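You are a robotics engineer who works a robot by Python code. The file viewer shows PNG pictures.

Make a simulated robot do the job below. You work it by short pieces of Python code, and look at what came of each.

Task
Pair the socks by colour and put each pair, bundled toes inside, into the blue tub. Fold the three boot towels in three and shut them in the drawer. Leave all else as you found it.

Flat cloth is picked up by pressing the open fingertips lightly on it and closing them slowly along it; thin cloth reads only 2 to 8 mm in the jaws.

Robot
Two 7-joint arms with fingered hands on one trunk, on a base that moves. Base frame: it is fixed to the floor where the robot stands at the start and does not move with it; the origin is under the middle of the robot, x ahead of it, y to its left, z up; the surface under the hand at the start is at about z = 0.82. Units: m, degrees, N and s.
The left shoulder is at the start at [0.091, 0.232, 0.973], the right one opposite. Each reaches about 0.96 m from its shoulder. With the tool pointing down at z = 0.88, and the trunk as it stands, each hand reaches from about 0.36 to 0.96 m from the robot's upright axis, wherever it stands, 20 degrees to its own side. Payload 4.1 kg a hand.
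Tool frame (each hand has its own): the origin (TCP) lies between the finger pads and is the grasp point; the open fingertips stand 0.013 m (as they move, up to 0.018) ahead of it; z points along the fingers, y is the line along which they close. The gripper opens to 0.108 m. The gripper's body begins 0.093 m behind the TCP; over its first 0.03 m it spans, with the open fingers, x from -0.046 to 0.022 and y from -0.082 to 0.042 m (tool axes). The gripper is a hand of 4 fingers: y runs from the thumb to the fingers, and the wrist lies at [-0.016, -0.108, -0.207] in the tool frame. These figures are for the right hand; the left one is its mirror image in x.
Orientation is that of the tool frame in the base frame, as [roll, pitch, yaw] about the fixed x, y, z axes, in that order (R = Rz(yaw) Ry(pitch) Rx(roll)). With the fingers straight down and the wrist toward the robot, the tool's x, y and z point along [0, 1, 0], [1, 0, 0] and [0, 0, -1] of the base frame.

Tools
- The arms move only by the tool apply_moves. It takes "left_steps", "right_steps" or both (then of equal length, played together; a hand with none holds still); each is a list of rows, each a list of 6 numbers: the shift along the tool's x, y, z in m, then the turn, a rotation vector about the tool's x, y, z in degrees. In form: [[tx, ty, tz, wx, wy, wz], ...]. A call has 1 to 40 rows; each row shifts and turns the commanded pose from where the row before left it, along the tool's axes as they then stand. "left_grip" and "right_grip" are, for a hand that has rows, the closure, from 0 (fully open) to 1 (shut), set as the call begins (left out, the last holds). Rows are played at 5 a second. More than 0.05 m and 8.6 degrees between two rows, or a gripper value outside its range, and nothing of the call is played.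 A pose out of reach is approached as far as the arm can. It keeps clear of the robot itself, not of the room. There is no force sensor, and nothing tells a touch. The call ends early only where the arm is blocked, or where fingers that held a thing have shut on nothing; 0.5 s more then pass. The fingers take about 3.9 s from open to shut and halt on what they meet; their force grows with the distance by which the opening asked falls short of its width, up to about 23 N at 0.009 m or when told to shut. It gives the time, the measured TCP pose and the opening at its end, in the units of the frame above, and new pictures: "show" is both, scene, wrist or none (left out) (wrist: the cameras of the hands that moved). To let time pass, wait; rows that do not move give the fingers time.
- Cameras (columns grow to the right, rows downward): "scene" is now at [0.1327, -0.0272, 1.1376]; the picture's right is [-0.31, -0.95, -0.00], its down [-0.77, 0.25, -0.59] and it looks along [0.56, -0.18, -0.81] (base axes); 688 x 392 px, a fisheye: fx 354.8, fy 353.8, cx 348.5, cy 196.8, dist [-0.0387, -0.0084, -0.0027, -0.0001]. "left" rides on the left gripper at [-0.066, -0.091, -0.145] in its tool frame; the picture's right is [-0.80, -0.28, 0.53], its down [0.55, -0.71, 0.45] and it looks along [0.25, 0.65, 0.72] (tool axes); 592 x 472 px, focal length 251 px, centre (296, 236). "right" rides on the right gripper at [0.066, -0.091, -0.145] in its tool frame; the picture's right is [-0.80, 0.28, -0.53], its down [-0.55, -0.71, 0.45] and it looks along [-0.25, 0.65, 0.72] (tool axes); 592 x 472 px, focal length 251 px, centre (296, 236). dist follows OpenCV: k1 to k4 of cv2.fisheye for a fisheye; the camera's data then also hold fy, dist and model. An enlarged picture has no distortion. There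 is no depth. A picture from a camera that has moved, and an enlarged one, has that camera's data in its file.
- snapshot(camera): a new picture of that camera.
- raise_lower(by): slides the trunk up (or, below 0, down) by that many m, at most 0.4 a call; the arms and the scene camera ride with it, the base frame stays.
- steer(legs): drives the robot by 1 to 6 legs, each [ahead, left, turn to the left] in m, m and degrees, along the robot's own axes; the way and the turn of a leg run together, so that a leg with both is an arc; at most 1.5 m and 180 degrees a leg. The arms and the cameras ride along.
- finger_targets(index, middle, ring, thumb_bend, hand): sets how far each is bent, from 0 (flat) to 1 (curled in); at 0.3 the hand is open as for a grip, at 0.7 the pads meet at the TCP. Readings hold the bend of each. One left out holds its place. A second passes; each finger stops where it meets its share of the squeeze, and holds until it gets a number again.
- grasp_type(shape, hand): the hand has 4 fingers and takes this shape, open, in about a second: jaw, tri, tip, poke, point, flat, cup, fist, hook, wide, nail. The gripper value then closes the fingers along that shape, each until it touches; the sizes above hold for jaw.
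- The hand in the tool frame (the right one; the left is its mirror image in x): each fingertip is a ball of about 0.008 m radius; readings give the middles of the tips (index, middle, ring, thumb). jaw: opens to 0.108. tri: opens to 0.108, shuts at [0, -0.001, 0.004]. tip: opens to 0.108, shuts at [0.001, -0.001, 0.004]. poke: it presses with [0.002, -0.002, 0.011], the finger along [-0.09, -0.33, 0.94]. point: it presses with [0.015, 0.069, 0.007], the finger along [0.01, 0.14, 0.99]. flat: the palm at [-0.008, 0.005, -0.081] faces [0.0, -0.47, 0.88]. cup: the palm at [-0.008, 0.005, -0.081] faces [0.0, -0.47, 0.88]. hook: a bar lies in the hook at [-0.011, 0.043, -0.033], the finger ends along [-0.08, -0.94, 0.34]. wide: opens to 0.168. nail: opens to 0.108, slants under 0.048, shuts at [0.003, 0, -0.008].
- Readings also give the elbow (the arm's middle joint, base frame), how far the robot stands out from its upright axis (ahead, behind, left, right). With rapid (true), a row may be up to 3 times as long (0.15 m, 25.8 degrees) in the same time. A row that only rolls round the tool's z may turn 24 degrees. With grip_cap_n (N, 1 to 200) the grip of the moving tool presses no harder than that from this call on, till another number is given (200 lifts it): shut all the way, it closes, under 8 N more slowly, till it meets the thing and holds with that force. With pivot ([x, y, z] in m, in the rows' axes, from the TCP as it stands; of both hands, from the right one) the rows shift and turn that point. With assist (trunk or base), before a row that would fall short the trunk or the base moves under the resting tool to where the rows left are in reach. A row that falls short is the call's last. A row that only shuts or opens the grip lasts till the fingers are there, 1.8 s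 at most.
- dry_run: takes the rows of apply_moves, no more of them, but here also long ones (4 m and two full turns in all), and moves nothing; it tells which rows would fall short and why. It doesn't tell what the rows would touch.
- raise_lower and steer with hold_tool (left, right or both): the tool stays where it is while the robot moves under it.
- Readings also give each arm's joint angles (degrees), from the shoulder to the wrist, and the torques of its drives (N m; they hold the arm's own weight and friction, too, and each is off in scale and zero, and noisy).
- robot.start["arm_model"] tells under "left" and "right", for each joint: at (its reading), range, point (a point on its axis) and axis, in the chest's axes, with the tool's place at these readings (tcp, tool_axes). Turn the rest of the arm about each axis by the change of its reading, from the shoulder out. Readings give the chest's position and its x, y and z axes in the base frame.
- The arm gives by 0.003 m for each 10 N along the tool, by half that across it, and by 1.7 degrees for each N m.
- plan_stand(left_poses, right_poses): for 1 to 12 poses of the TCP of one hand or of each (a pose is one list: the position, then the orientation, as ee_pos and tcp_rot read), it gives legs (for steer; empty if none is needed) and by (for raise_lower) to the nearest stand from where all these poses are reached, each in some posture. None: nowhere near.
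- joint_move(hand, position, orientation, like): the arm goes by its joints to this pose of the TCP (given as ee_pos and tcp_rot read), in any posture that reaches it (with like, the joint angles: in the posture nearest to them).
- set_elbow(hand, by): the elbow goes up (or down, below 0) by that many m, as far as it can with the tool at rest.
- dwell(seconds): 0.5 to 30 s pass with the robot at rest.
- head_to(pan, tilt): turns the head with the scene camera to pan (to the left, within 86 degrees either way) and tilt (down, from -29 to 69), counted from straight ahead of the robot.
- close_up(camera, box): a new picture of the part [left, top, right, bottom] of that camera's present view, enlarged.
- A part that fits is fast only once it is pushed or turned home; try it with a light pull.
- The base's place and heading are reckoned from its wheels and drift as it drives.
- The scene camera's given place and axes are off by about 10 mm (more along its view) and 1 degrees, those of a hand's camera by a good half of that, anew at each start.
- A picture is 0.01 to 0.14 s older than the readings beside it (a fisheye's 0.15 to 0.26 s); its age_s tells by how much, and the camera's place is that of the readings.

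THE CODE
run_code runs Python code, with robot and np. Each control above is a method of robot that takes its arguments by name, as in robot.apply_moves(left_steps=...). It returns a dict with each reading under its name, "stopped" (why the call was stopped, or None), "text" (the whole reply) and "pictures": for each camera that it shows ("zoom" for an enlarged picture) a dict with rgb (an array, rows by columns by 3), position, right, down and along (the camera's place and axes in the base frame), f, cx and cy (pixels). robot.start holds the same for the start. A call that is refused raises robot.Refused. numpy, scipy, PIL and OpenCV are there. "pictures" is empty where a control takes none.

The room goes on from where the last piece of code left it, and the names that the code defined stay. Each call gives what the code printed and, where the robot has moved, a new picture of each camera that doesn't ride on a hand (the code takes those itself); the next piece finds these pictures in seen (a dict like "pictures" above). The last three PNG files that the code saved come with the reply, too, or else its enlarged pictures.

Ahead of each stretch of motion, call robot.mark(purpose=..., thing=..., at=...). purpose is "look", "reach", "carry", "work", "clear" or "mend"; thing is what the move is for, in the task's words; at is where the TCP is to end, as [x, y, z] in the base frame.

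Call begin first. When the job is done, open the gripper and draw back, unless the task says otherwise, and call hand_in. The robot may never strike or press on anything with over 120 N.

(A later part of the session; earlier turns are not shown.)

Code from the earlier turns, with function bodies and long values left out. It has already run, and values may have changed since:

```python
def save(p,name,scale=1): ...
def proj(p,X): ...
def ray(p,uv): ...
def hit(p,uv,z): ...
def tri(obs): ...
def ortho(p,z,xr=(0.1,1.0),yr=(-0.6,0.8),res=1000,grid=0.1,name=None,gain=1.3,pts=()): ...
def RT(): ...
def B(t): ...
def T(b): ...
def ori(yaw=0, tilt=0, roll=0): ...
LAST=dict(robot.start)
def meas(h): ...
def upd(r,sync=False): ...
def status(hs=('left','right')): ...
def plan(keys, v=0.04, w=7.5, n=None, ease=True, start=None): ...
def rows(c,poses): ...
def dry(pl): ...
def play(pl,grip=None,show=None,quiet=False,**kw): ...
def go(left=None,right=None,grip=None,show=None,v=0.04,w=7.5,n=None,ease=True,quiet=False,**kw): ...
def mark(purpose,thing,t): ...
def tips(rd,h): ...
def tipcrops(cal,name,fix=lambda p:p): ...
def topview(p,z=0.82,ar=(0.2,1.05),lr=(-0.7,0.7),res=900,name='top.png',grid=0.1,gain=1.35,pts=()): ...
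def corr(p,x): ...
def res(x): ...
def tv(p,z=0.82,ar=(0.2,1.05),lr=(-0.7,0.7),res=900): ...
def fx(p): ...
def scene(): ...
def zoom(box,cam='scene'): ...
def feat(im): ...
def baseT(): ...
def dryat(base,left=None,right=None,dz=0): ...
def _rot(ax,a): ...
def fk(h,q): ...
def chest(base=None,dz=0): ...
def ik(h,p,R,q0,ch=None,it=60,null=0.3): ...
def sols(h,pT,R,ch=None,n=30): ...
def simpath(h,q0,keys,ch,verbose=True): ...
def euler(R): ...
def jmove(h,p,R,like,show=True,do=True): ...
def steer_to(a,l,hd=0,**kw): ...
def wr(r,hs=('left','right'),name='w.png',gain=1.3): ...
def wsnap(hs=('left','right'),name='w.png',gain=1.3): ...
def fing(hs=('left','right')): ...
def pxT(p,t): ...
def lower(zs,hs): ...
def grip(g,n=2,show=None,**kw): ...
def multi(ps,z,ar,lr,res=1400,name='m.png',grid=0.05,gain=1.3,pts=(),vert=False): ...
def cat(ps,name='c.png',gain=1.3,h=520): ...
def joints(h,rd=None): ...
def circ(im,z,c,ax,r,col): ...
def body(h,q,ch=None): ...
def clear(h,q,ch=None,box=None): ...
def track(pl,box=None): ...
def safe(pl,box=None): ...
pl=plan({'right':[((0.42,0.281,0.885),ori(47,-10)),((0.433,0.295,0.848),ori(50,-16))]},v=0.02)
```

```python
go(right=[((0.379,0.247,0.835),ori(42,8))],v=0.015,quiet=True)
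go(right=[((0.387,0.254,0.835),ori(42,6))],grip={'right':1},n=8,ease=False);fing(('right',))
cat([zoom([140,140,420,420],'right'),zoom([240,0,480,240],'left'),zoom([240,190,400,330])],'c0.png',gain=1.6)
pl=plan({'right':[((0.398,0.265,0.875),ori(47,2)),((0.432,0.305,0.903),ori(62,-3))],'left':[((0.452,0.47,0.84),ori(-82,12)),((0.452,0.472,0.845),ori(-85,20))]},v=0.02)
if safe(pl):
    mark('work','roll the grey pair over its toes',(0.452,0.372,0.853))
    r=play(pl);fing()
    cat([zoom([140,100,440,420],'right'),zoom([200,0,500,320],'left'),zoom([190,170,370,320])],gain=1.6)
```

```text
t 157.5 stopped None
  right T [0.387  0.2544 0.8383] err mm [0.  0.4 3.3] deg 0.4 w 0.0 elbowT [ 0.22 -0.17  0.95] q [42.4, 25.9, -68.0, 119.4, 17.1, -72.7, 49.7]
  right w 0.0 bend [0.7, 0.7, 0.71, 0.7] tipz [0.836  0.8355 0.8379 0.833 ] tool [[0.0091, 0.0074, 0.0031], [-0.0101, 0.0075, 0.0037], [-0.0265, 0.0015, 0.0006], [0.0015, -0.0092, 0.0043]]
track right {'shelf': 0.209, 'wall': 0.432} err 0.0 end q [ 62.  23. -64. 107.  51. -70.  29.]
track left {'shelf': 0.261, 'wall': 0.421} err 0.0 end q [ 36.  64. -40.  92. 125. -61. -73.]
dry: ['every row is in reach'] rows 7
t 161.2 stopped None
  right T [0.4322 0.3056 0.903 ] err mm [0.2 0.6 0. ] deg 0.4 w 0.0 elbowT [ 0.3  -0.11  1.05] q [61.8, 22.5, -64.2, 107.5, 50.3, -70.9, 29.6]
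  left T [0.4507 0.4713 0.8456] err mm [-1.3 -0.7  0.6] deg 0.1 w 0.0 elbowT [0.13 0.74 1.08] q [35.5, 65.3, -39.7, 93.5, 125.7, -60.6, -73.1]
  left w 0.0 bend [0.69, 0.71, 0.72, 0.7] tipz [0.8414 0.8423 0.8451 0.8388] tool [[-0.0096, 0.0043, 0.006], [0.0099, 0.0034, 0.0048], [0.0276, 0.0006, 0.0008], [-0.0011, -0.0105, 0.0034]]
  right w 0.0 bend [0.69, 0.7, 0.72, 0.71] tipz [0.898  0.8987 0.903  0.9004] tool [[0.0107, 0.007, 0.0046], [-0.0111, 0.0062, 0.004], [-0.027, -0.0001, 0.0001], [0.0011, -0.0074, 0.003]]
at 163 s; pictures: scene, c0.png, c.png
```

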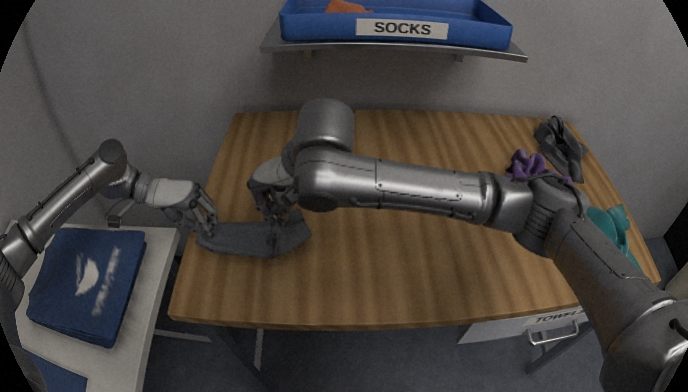

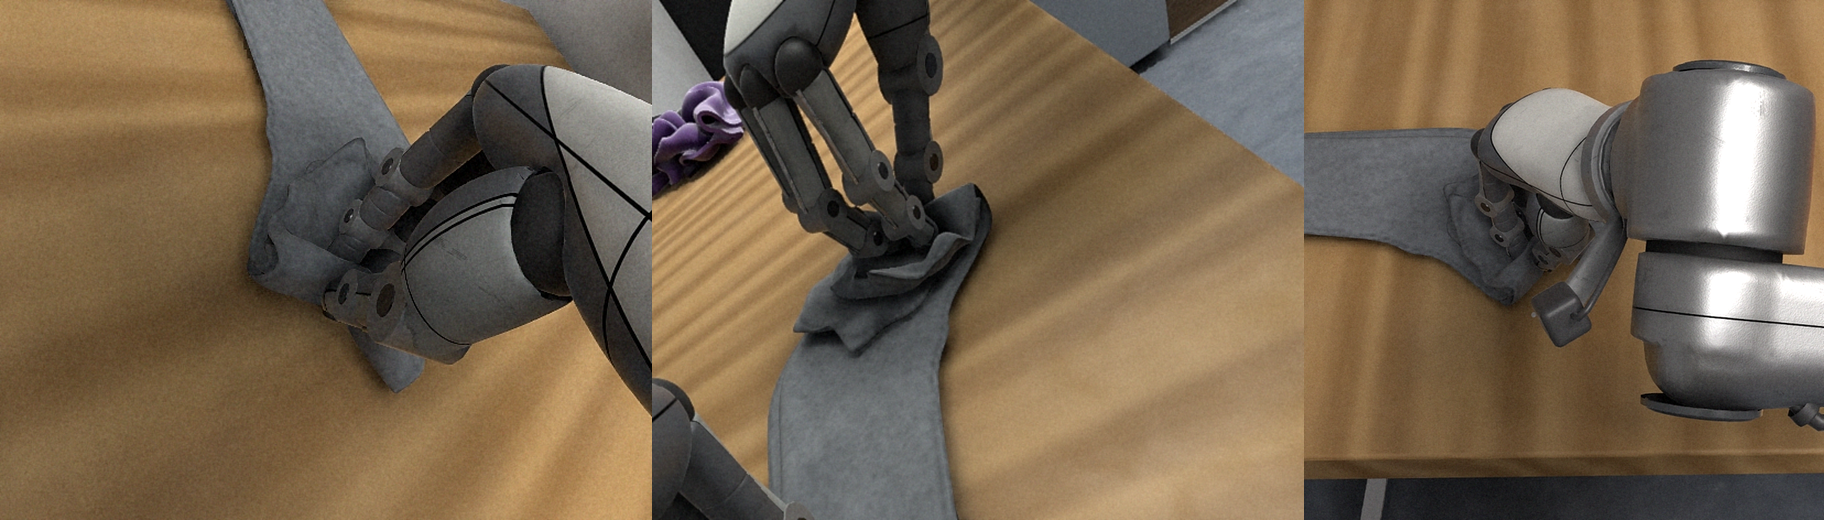

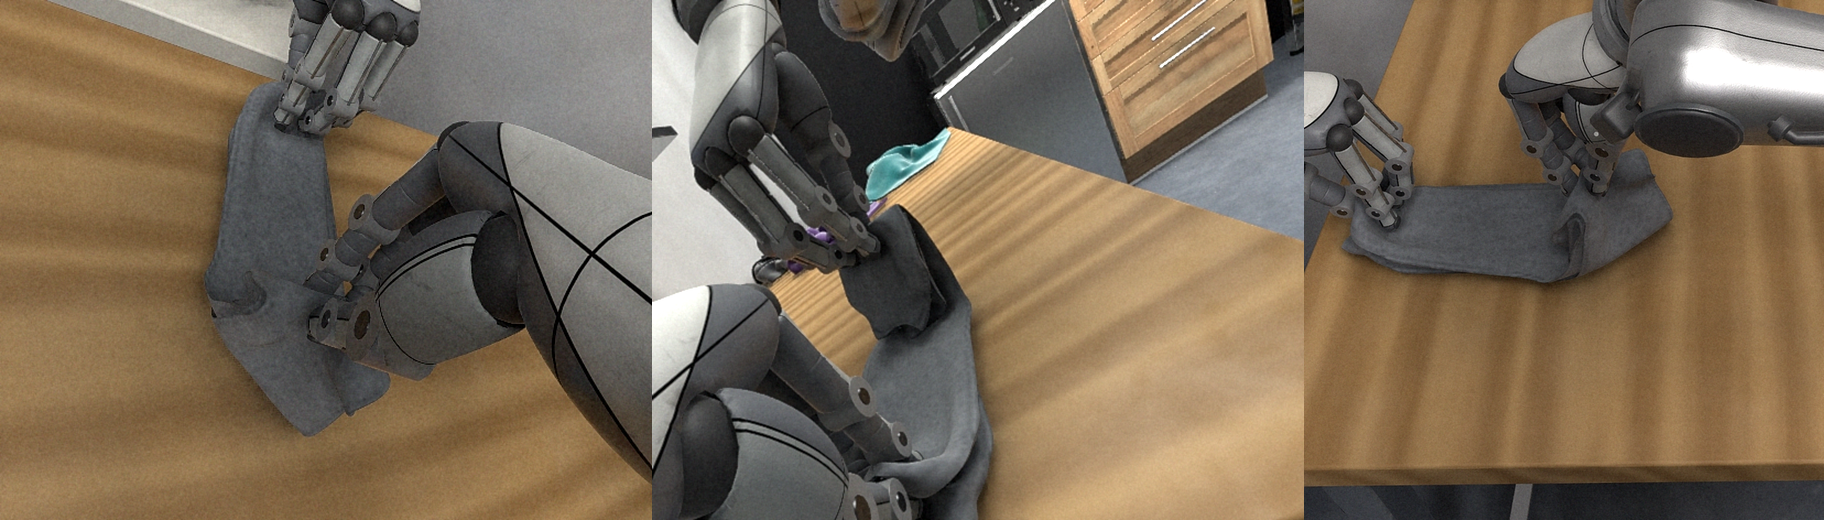

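```python
pl=plan({'right':[((0.448,0.347,0.89),ori(72,-5)),((0.452,0.374,0.851),ori(78,-6))]},v=0.018)
if safe(pl):
    r=play(pl);fing(('right',))
    cat([zoom([140,100,440,420],'right'),zoom([200,60,500,380],'left'),zoom([190,170,370,320])],'c0.png',gain=1.6)
    mark('clear','grey pair',(0.44,0.12,0.95))
    grip({'right':0.72},n=1)
    pl=plan({'right':[((0.452,0.371,0.895),ori(76,-4)),((0.44,0.12,0.95),ori(60,0))]},v=0.035)
    if safe(pl):
        r=play(pl,grip={'right':0.45},show='wrist')
        cat([zoom([60,0,360,300],'right'),zoom([200,60,480,360],'left'),zoom([190,180,340,300])],gain=1.6)
        multi([fx(zoom([190,180,340,300])),r['pictures']['right'],robot.snapshot(camera='left')['pictures']['left']],0.835,(0.34,0.56),(0.24,0.52),2000,gain=1.7)
```

```text
track right {'shelf': 0.177, 'wall': 0.418} err 0.0 end q [ 67.  12. -69.  85.  64. -62.   5.]
dry: ['every row is in reach'] rows 7
t 168.8 stopped None
  right T [0.4527 0.3738 0.8514] err mm [ 0.7 -0.2  0.4] deg 0.3 w 0.0 elbowT [ 0.31 -0.03  1.06] q [66.7, 11.5, -67.8, 86.2, 62.3, -62.7, 5.7]
  right w 0.0 bend [0.69, 0.7, 0.72, 0.71] tipz [0.8461 0.8468 0.8514 0.8488] tool [[0.0107, 0.007, 0.0046], [-0.0111, 0.0062, 0.004], [-0.027, -0.0001, 0.0001], [0.0014, -0.0078, 0.0034]]
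t 172.4 stopped None
  right T [0.4528 0.374  0.851 ] err mm [ 0.8 -0.   0. ] deg 0.3 w 0.0306 elbowT [ 0.31 -0.03  1.06] q [66.7, 11.4, -67.8, 86.2, 62.3, -62.7, 5.7]
track right {'shelf': 0.176, 'wall': 0.418} err 0.0 end q [ 54.  49. -53. 124.  63. -66.  20.]
dry: ['every row is in reach'] rows 11
t 176.0 stopped None
  right T [0.4392 0.1191 0.9493] err mm [-0.8 -0.9 -0.7] deg 0.3 w 0.0564 elbowT [ 0.24 -0.28  1.08] q [53.4, 48.6, -52.5, 124.5, 62.0, -67.3, 20.7]
at 180 s; pictures: scene, c0.png, c.png, m.png
```

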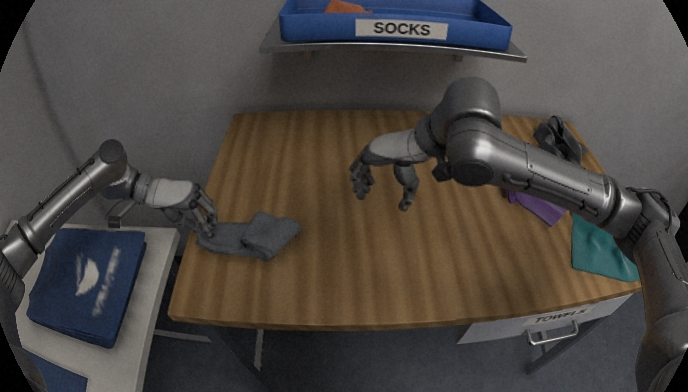

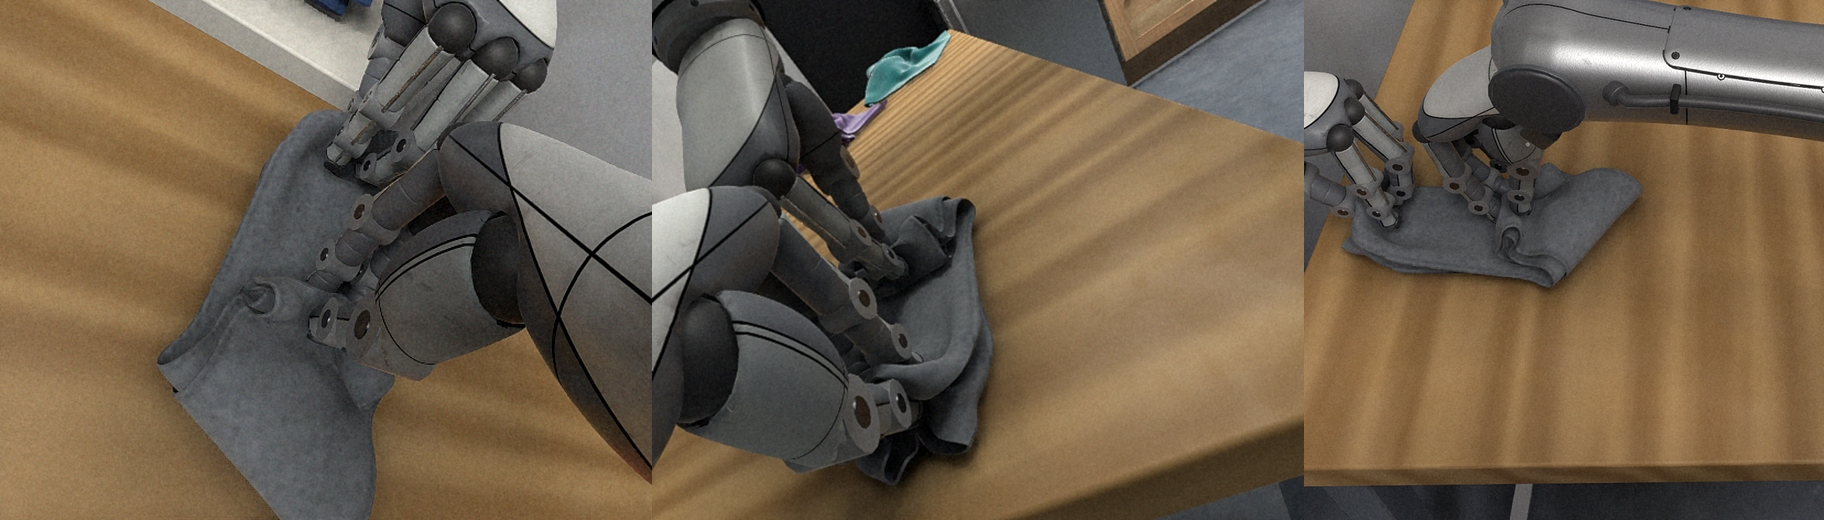

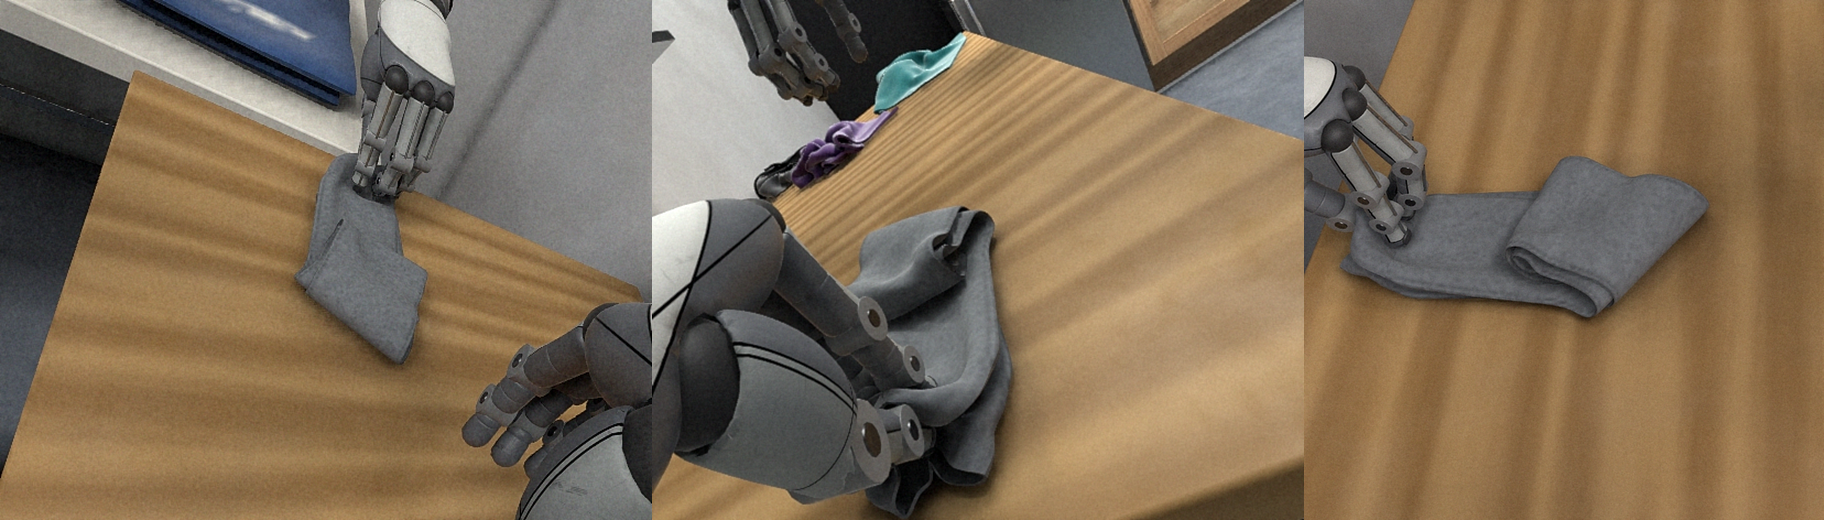

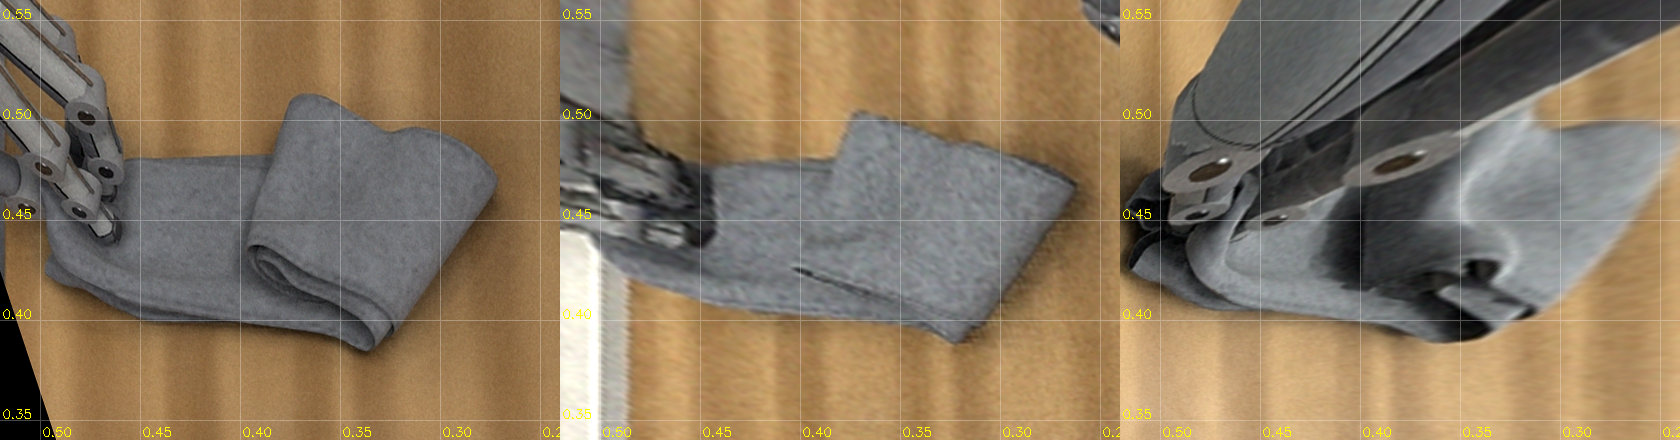

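```python
pl=plan({'left':[((0.452,0.447,0.878),ori(-86,10)),((0.453,0.395,0.893),ori(-88,-4)),((0.455,0.338,0.863),ori(-90,-18))]},v=0.02)
if safe(pl):
    mark('work','fold the grey cuffs over the roll',(0.455,0.338,0.863))
    r=play(pl);fing(('left',))
    cat([zoom([100,80,300,280],'right'),zoom([180,140,460,420],'left'),zoom([200,180,340,300])],'c0.png',gain=1.6)
    grip({'left':0.75},n=1)
    mark('clear','grey cuffs',(0.455,0.285,0.91))
    go(left=[((0.455,0.305,0.864),ori(-90,-14)),((0.455,0.285,0.91),ori(-92,-4))],v=0.015);fing(('left',))
    cat([zoom([100,80,300,280],'right'),zoom([200,200,480,472],'left'),zoom([200,180,340,300])],gain=1.6)
```

```text
track left {'shelf': 0.155, 'wall': 0.409} err 0.0 end q [ 62.  51. -66. 108.  84. -70. -24.]
dry: ['every row is in reach'] rows 10
t 186.2 stopped None
  left T [0.4538 0.3373 0.8639] err mm [-1.2 -0.7  0.9] deg 0.2 w 0.0 elbowT [0.26 0.65 1.13] q [62.2, 52.3, -67.0, 109.7, 84.0, -69.3, -23.1]
  left w 0.0 bend [0.69, 0.71, 0.72, 0.7] tipz [0.8569 0.8589 0.8629 0.864 ] tool [[-0.0096, 0.0043, 0.006], [0.0108, 0.0044, 0.0038], [0.0276, 0.0006, 0.0008], [-0.0011, -0.0105, 0.0034]]
t 190.5 stopped None
  left T [0.4538 0.337  0.8635] err mm [-1.2 -1.   0.5] deg 0.1 w 0.0279 elbowT [0.26 0.65 1.13] q [62.1, 52.3, -67.0, 109.7, 83.9, -69.3, -23.2]
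t 192.8 stopped None
  left T [0.4545 0.2838 0.9105] err mm [-0.5 -1.2  0.5] deg 0.3 w 0.0282 elbowT [0.25 0.64 1.13] q [61.2, 51.8, -59.2, 110.3, 92.6, -64.2, -27.6]
  left w 0.0282 bend [0.6, 0.61, 0.6, 0.59] tipz [0.9052 0.9051 0.9078 0.9093] tool [[-0.0095, 0.0209, 0.0037], [0.0106, 0.021, 0.0039], [0.0276, 0.022, 0.0011], [0.0012, -0.0227, 0.0029]]
at 193 s; pictures: scene, c0.png, c.png
```

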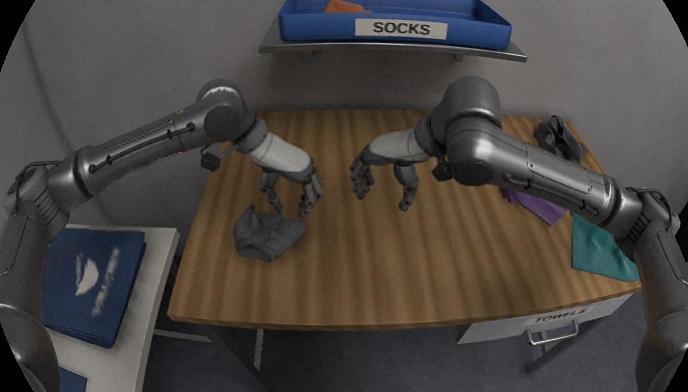

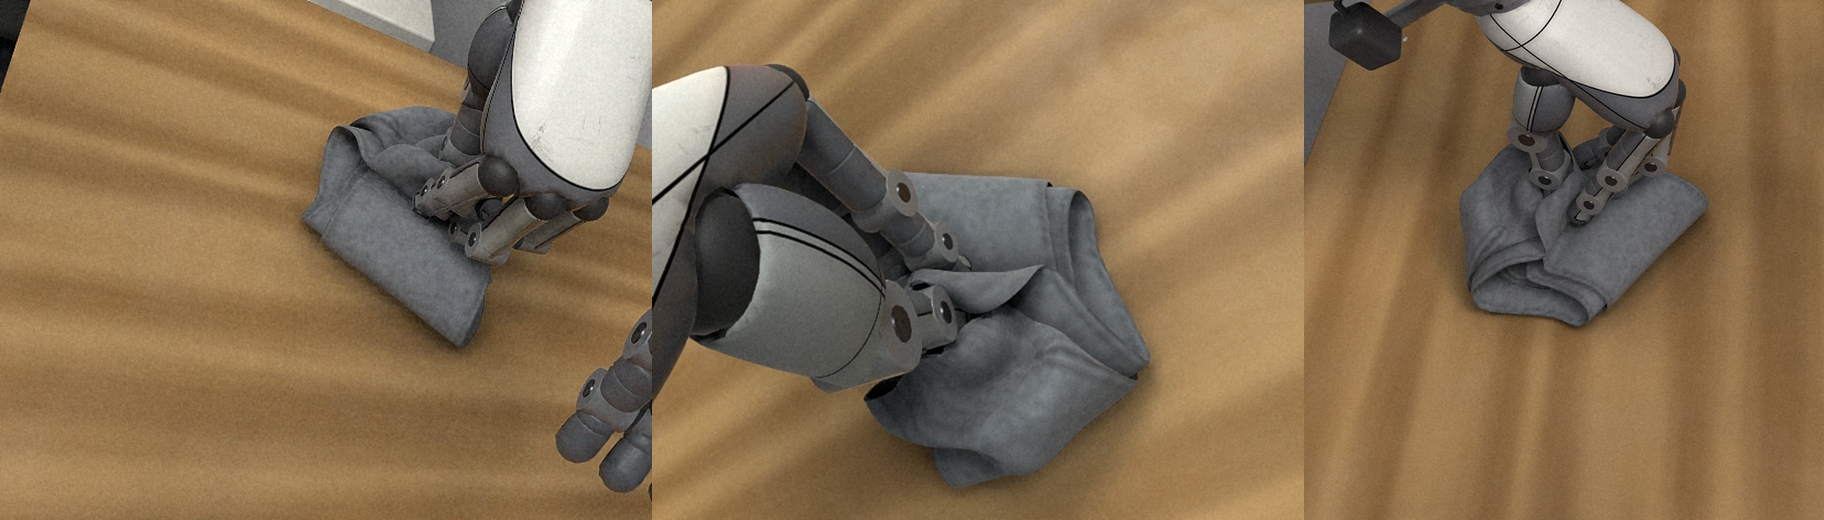

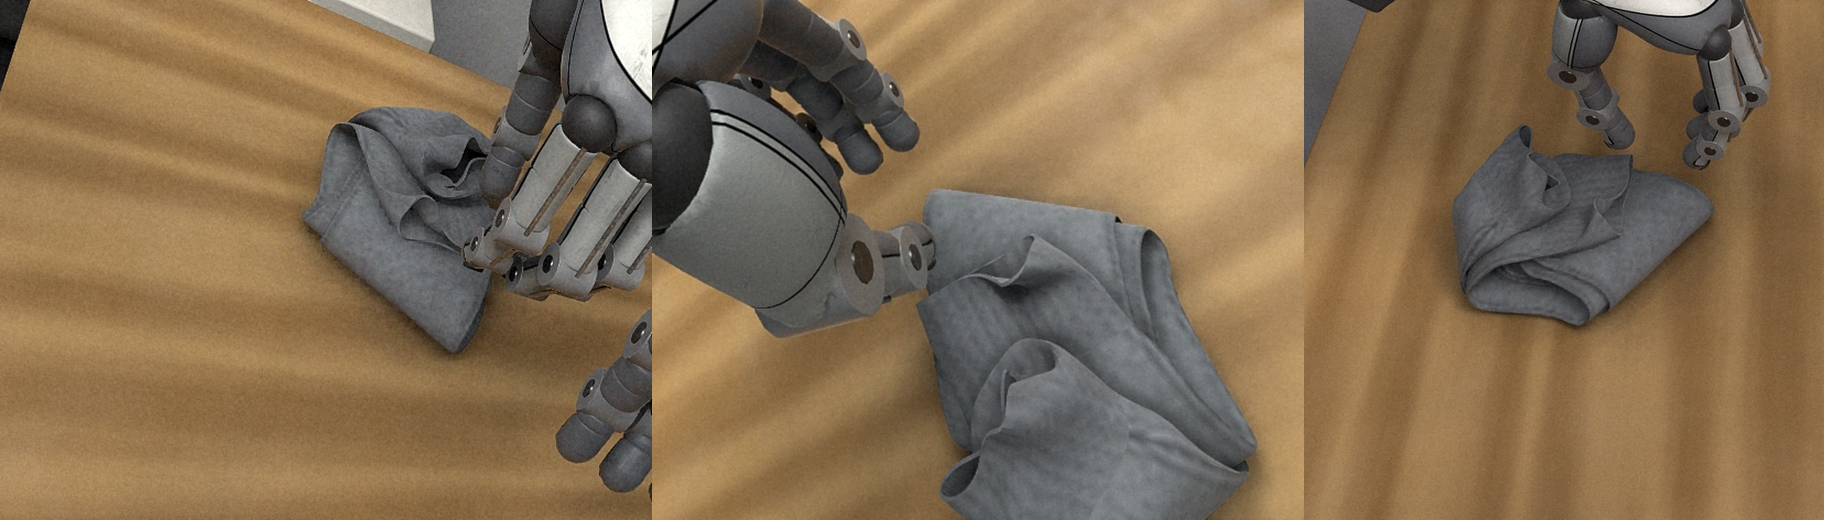

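```python
multi([fx(zoom([200,180,340,300])),robot.snapshot(camera='right')['pictures']['right'],robot.snapshot(camera='left')['pictures']['left']],0.833,(0.34,0.56),(0.22,0.48),2000,gain=1.7)
```

```text
at 193 s; pictures: m.png
```

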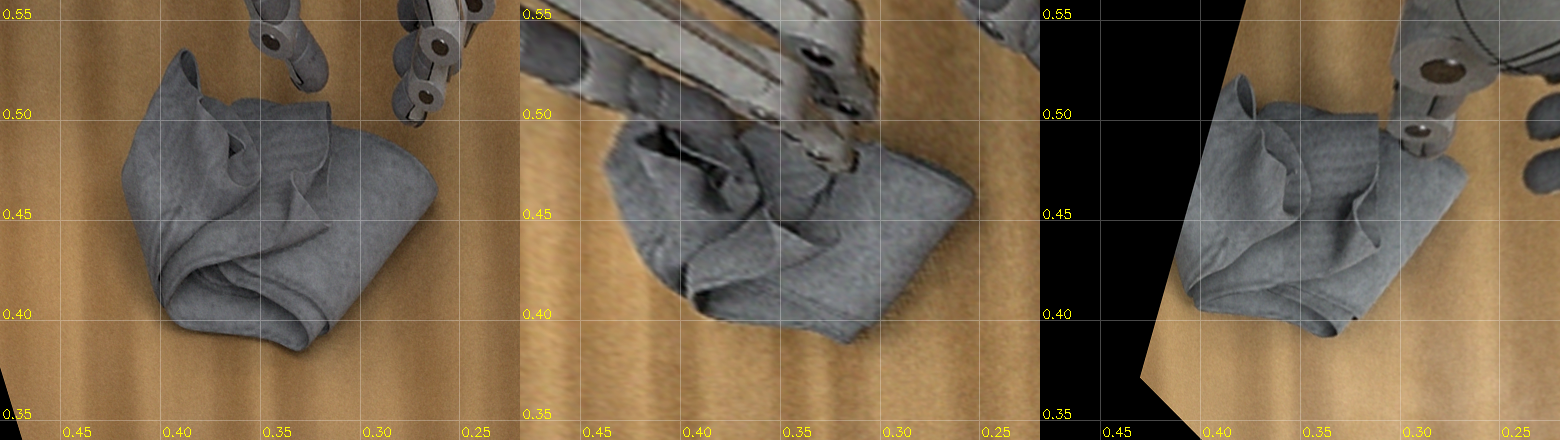

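```python
mark('work','stroke the grey cuff over the roll',(0.446,0.362,0.854))
go(left=[((0.46,0.37,0.918),ori(-96,0)),((0.464,0.445,0.90),ori(-100,0))],grip={'left':0},n=10,quiet=True)
go(left=[((0.464,0.448,0.858),None)],n=3,quiet=True)
cat([zoom([100,80,300,280],'right'),zoom([200,100,480,380],'left'),zoom([200,180,340,300])],'c0.png',gain=1.6)
go(left=[((0.446,0.368,0.854),None)],v=0.014);fing(('left',))
cat([zoom([100,80,300,280],'right'),zoom([200,140,480,420],'left'),zoom([200,180,340,300])],gain=1.6)
multi([fx(zoom([200,180,340,300])),robot.snapshot(camera='right')['pictures']['right'],robot.snapshot(camera='left')['pictures']['left']],0.833,(0.34,0.56),(0.22,0.48),2000,gain=1.7,pts=[T(x) for x in tips(LAST,'left')])
```

```text
t 198.5 stopped None
  left T [0.4446 0.3671 0.8547] err mm [-1.4 -0.9  0.7] deg 0.2 w 0.1057 elbowT [0.21 0.69 1.11] q [52.4, 57.6, -56.1, 104.9, 103.1, -64.5, -52.6]
  left w 0.1057 bend [0.31, 0.3, 0.3, 0.31] tipz [0.8498 0.8511 0.8543 0.8529] tool [[-0.0077, 0.0582, 0.005], [0.01, 0.0621, 0.0037], [0.0283, 0.0616, 0.0005], [0.0068, -0.0608, 0.0017]]
at 199 s; pictures: scene, c0.png, c.png, m.png
```

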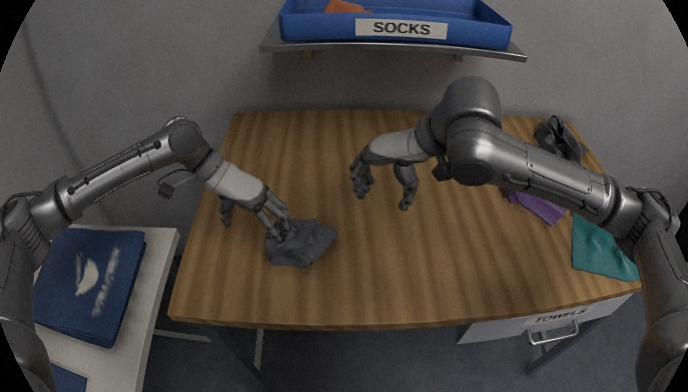

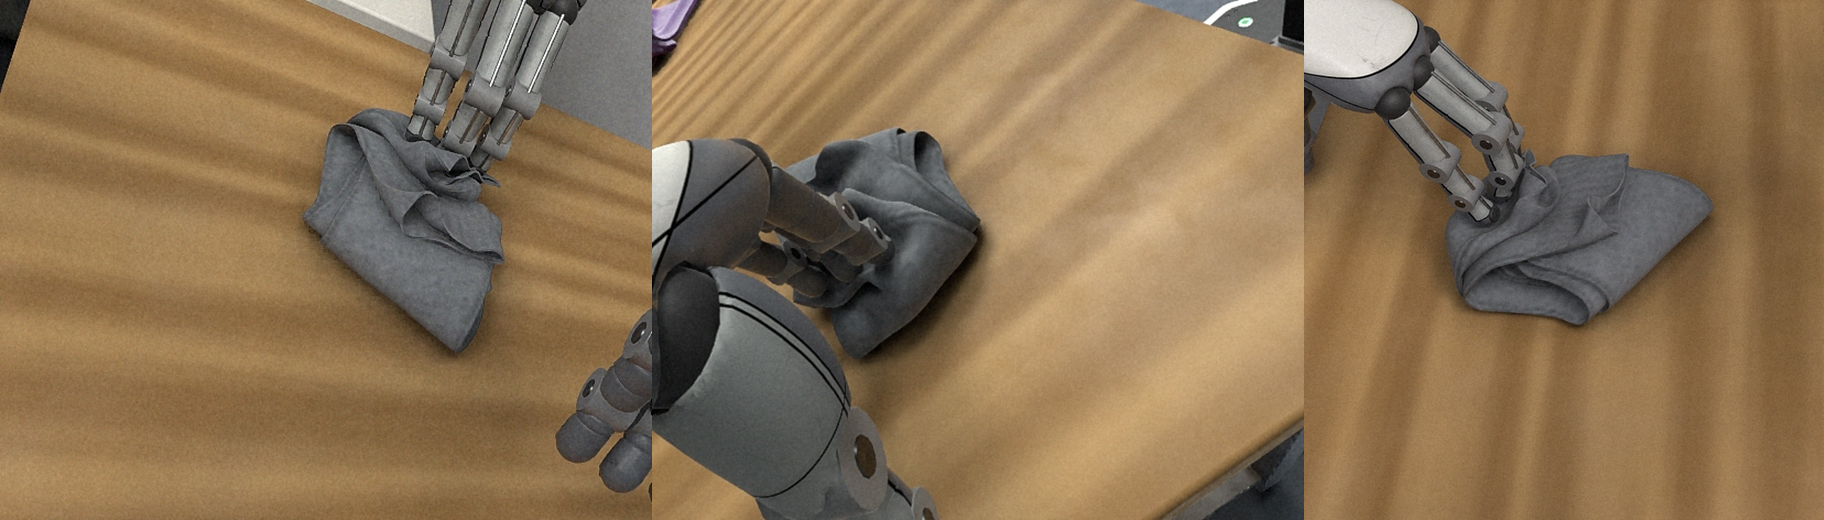

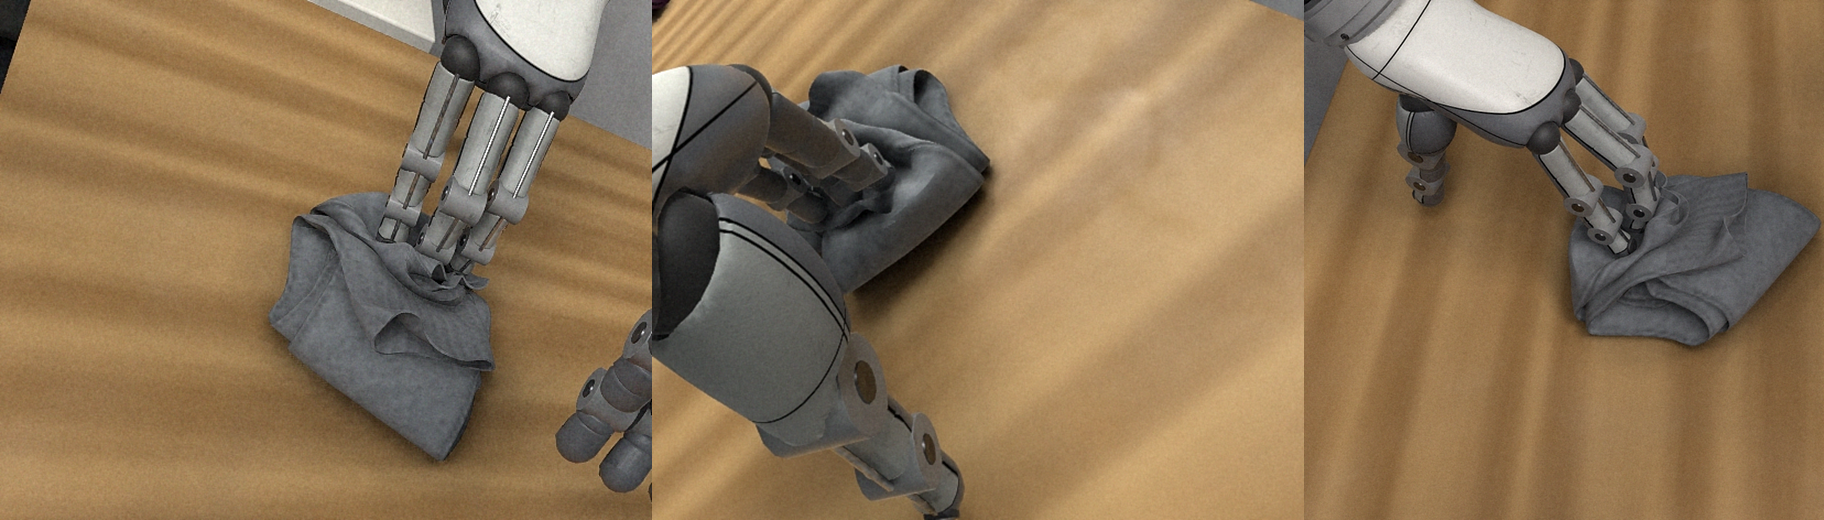

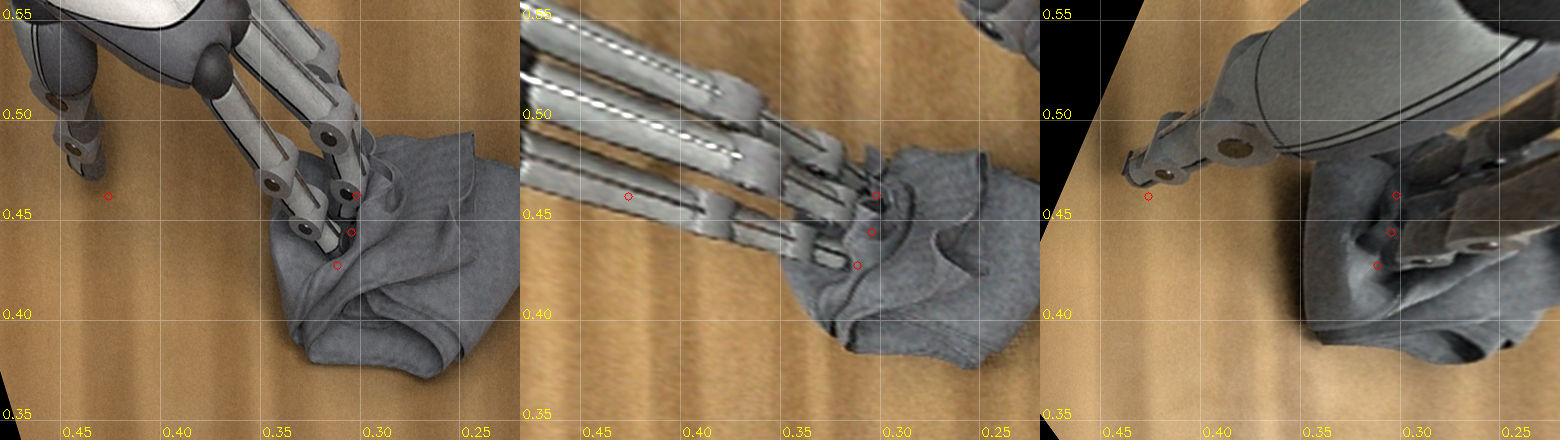

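```python
mark('mend','outer grey cuff',(0.45,0.30,0.86))
r=go(left=[((0.447,0.366,0.882),ori(-98,0)),((0.452,0.305,0.895),ori(-90,0))],v=0.018,grip={'left':0.6},show='wrist');fing(('left',))
zs=fx(zoom([230,180,370,300]));zr=zoom([100,130,320,330],'right');zl=zoom([220,140,500,420],'left')
cat([zr,zl,zs],gain=1.6)
multi([zs,zr,zl],0.86,(0.34,0.56),(0.16,0.42),2000,gain=1.7,pts=[T(x) for x in tips(LAST,'left')])
```

```text
t 200.5 stopped None
  left T [0.4507 0.3043 0.8957] err mm [-1.3 -0.7  0.7] deg 0.4 w 0.0428 elbowT [0.23 0.67 1.11] q [56.4, 54.8, -57.2, 111.2, 93.5, -60.3, -30.4]
  left w 0.0428 bend [0.55, 0.54, 0.54, 0.54] tipz [0.8916 0.8919 0.8954 0.893 ] tool [[-0.009, 0.0286, 0.0039], [0.0097, 0.0282, 0.0037], [0.0282, 0.0305, 0.0002], [0.0024, -0.028, 0.0029]]
at 201 s; pictures: scene, c.png, m.png
```

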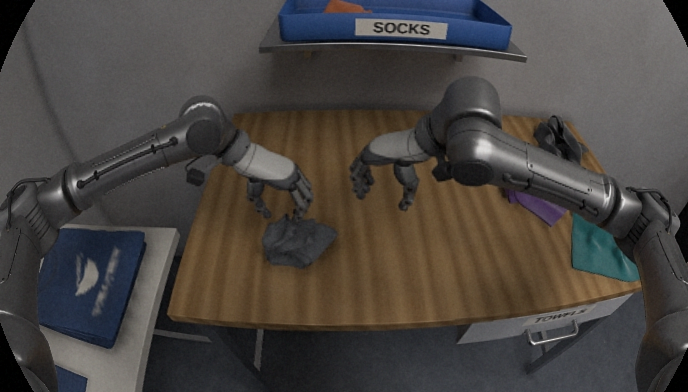

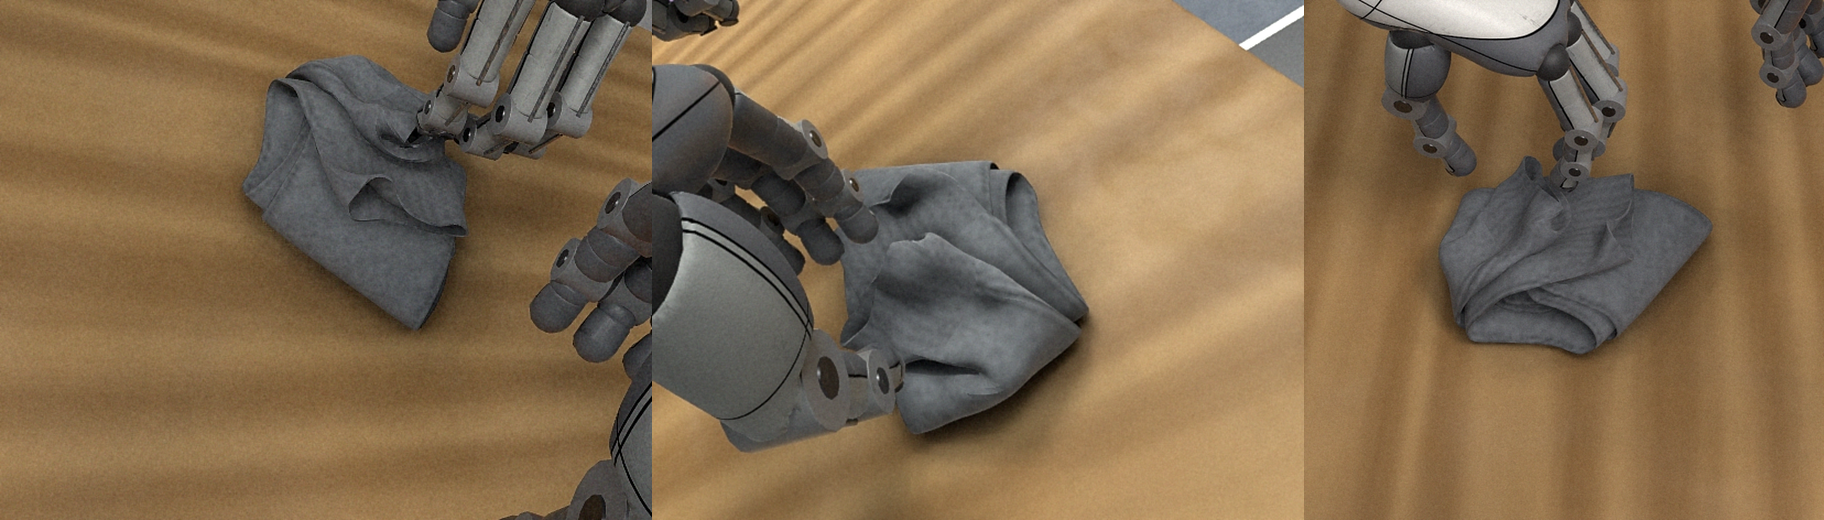

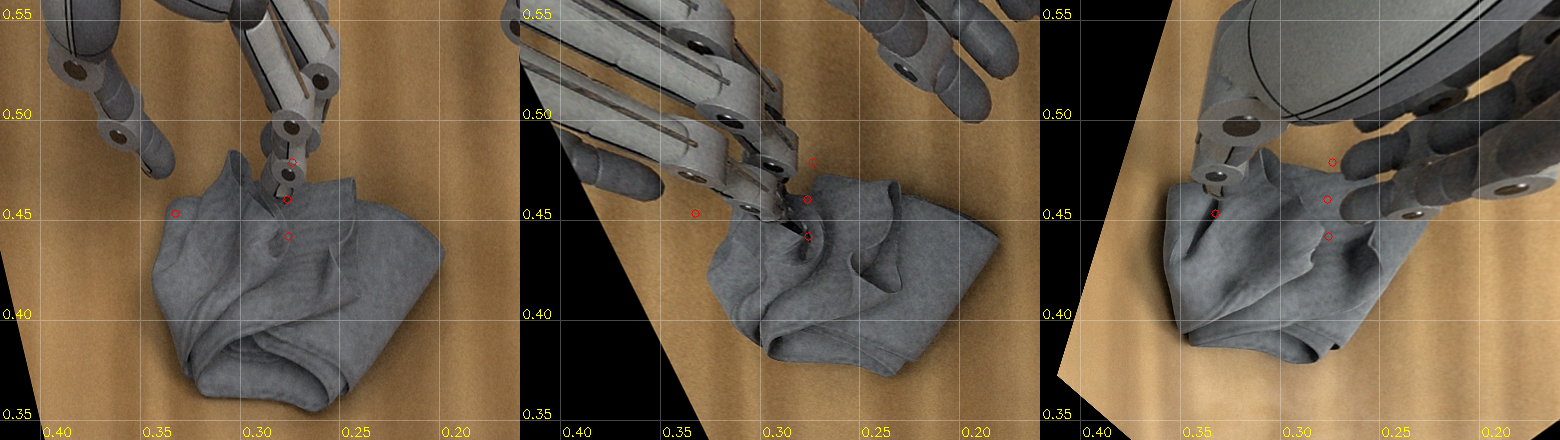

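```python
go(left=[((0.441,0.294,0.860),ori(-78,0))],v=0.018,quiet=True)
grip({'left':1},n=1)
cat([zoom([100,130,320,330],'right'),zoom([220,140,500,420],'left'),zoom([230,180,370,300])],'c0.png',gain=1.6)
go(left=[((0.44,0.28,0.878),ori(-84,-3)),((0.438,0.255,0.875),ori(-92,-10)),((0.437,0.24,0.862),ori(-98,-14))],v=0.015);fing(('left',))
cat([zoom([100,130,320,330],'right'),zoom([220,170,500,450],'left'),zoom([230,180,370,300])],gain=1.6)
```

```text
t 204.7 stopped None
  left T [0.4398 0.2933 0.8606] err mm [-1.2 -0.7  0.6] deg 0.2 w 0.0 elbowT [0.22 0.67 1.09] q [51.9, 54.7, -60.7, 115.9, 78.6, -52.9, -12.8]
t 206.4 stopped None
  left T [0.4356 0.2396 0.8623] err mm [-1.4 -0.4  0.3] deg 0.3 w 0.0 elbowT [0.29 0.59 1.11] q [64.4, 42.6, -68.2, 108.8, 83.2, -68.5, -22.9]
  left w 0.0 bend [0.7, 0.72, 0.72, 0.7] tipz [0.8563 0.8595 0.8625 0.8609] tool [[-0.0099, 0.0028, 0.0055], [0.0129, -0.0019, 0.0033], [0.0273, -0.0014, 0.0001], [-0.0013, -0.0108, 0.0042]]
at 206 s; pictures: scene, c0.png, c.png
```

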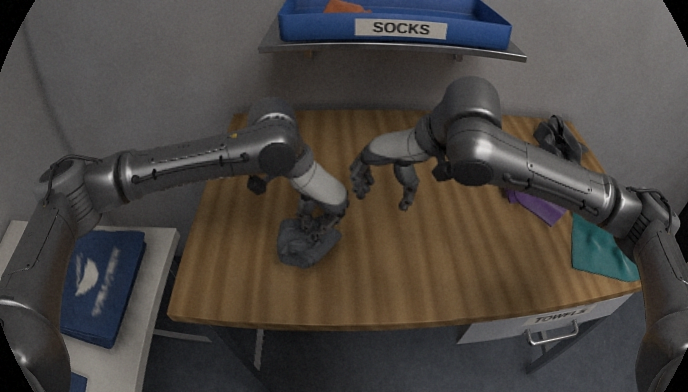

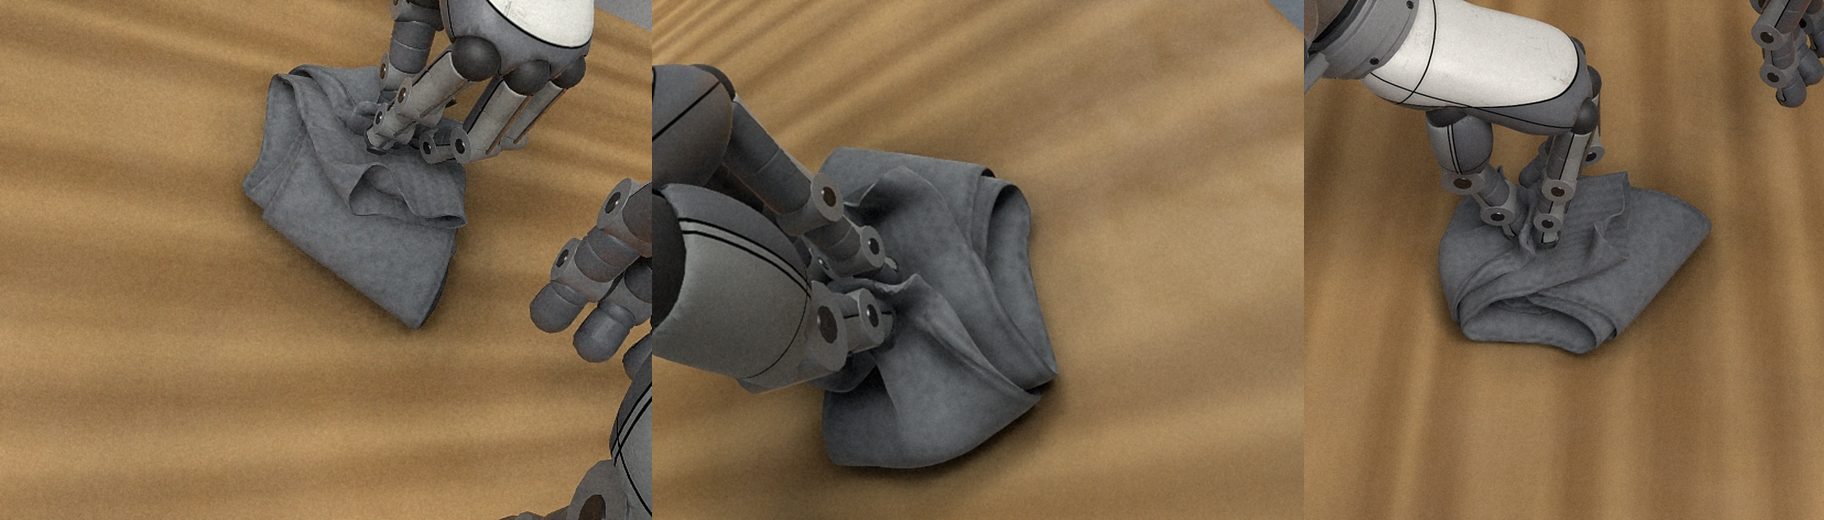

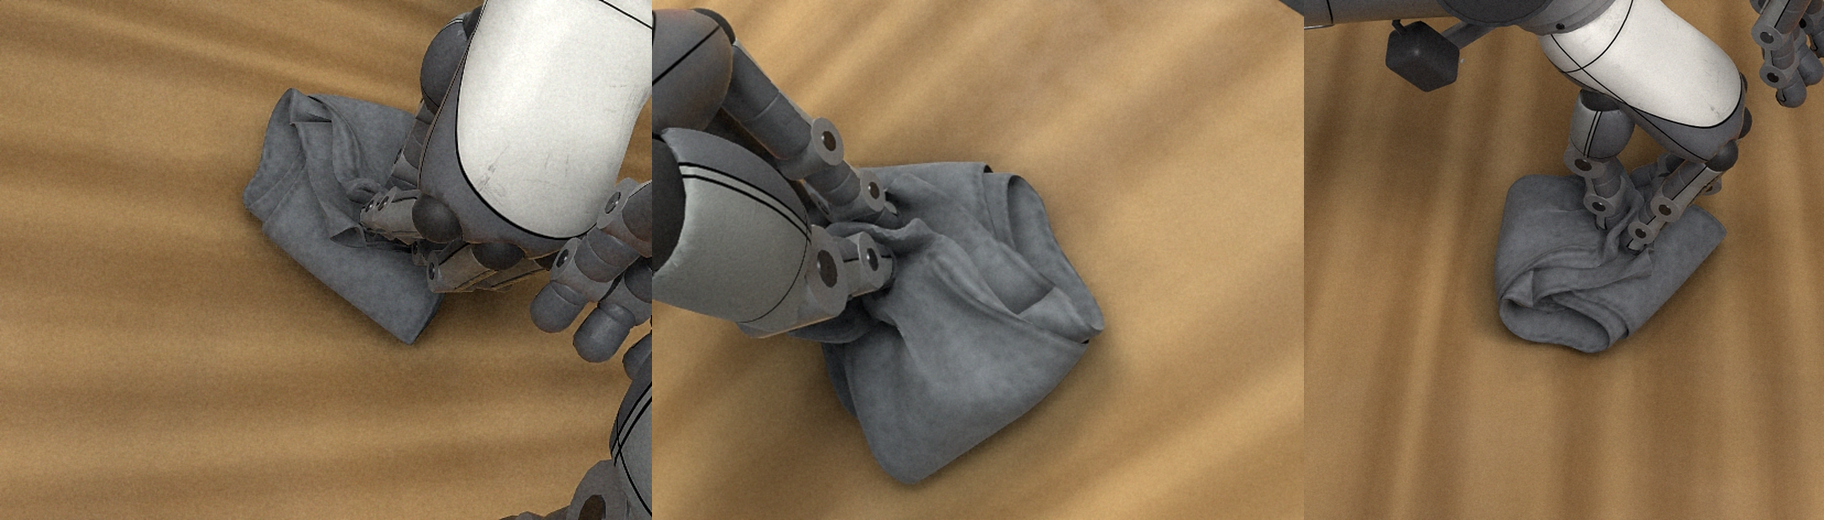

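```python
pl=plan({'right':[((0.42,-0.17,0.98),ori(30,0))]})
if safe(pl):
    mark('reach','towels',(0.42,-0.17,0.98));play(pl)
mark('clear','grey cuff',(0.434,0.205,0.91))
grip({'left':0.75},n=1)
go(left=[((0.434,0.215,0.864),ori(-100,-12)),((0.433,0.205,0.91),ori(-103,-4))],v=0.015);fing(('left',))
zs=fx(zoom([240,180,380,300]));zl=zoom([220,200,500,472],'left')
cat([zl,zs],gain=1.6)
multi([zs,zl],0.833,(0.34,0.56),(0.14,0.38),2000,gain=1.7)
```

```text
track right {'shelf': 0.183, 'wall': 0.425} err 0.0 end q [ 30.  87. -34. 130.  71. -52.  26.]
dry: ['every row is in reach'] rows 9
t 209.4 stopped None
  right T [ 0.4194 -0.1704  0.98  ] err mm [-0.6 -0.4  0. ] deg 0.3 w 0.0564 elbowT [ 0.05 -0.43  1.2 ] q [29.6, 87.7, -33.8, 130.4, 70.9, -51.0, 26.2]
t 211.2 stopped None
  left T [0.4357 0.2398 0.8613] err mm [-1.3 -0.2 -0.7] deg 0.4 w 0.0269 elbowT [0.29 0.59 1.11] q [64.2, 42.6, -68.2, 108.6, 83.2, -68.4, -23.2]
t 213.0 stopped None
  left T [0.4319 0.2042 0.9102] err mm [-1.1 -0.8  0.2] deg 0.3 w 0.0269 elbowT [0.29 0.59 1.12] q [64.7, 42.4, -61.5, 108.6, 92.6, -66.8, -30.3]
  left w 0.0269 bend [0.6, 0.6, 0.6, 0.61] tipz [0.9056 0.9042 0.9089 0.9087] tool [[-0.0088, 0.0208, 0.0031], [0.0103, 0.0217, 0.0045], [0.0283, 0.0206, -0.0001], [0.0008, -0.0219, 0.0031]]
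at 213 s; pictures: scene, c.png, m.png
```

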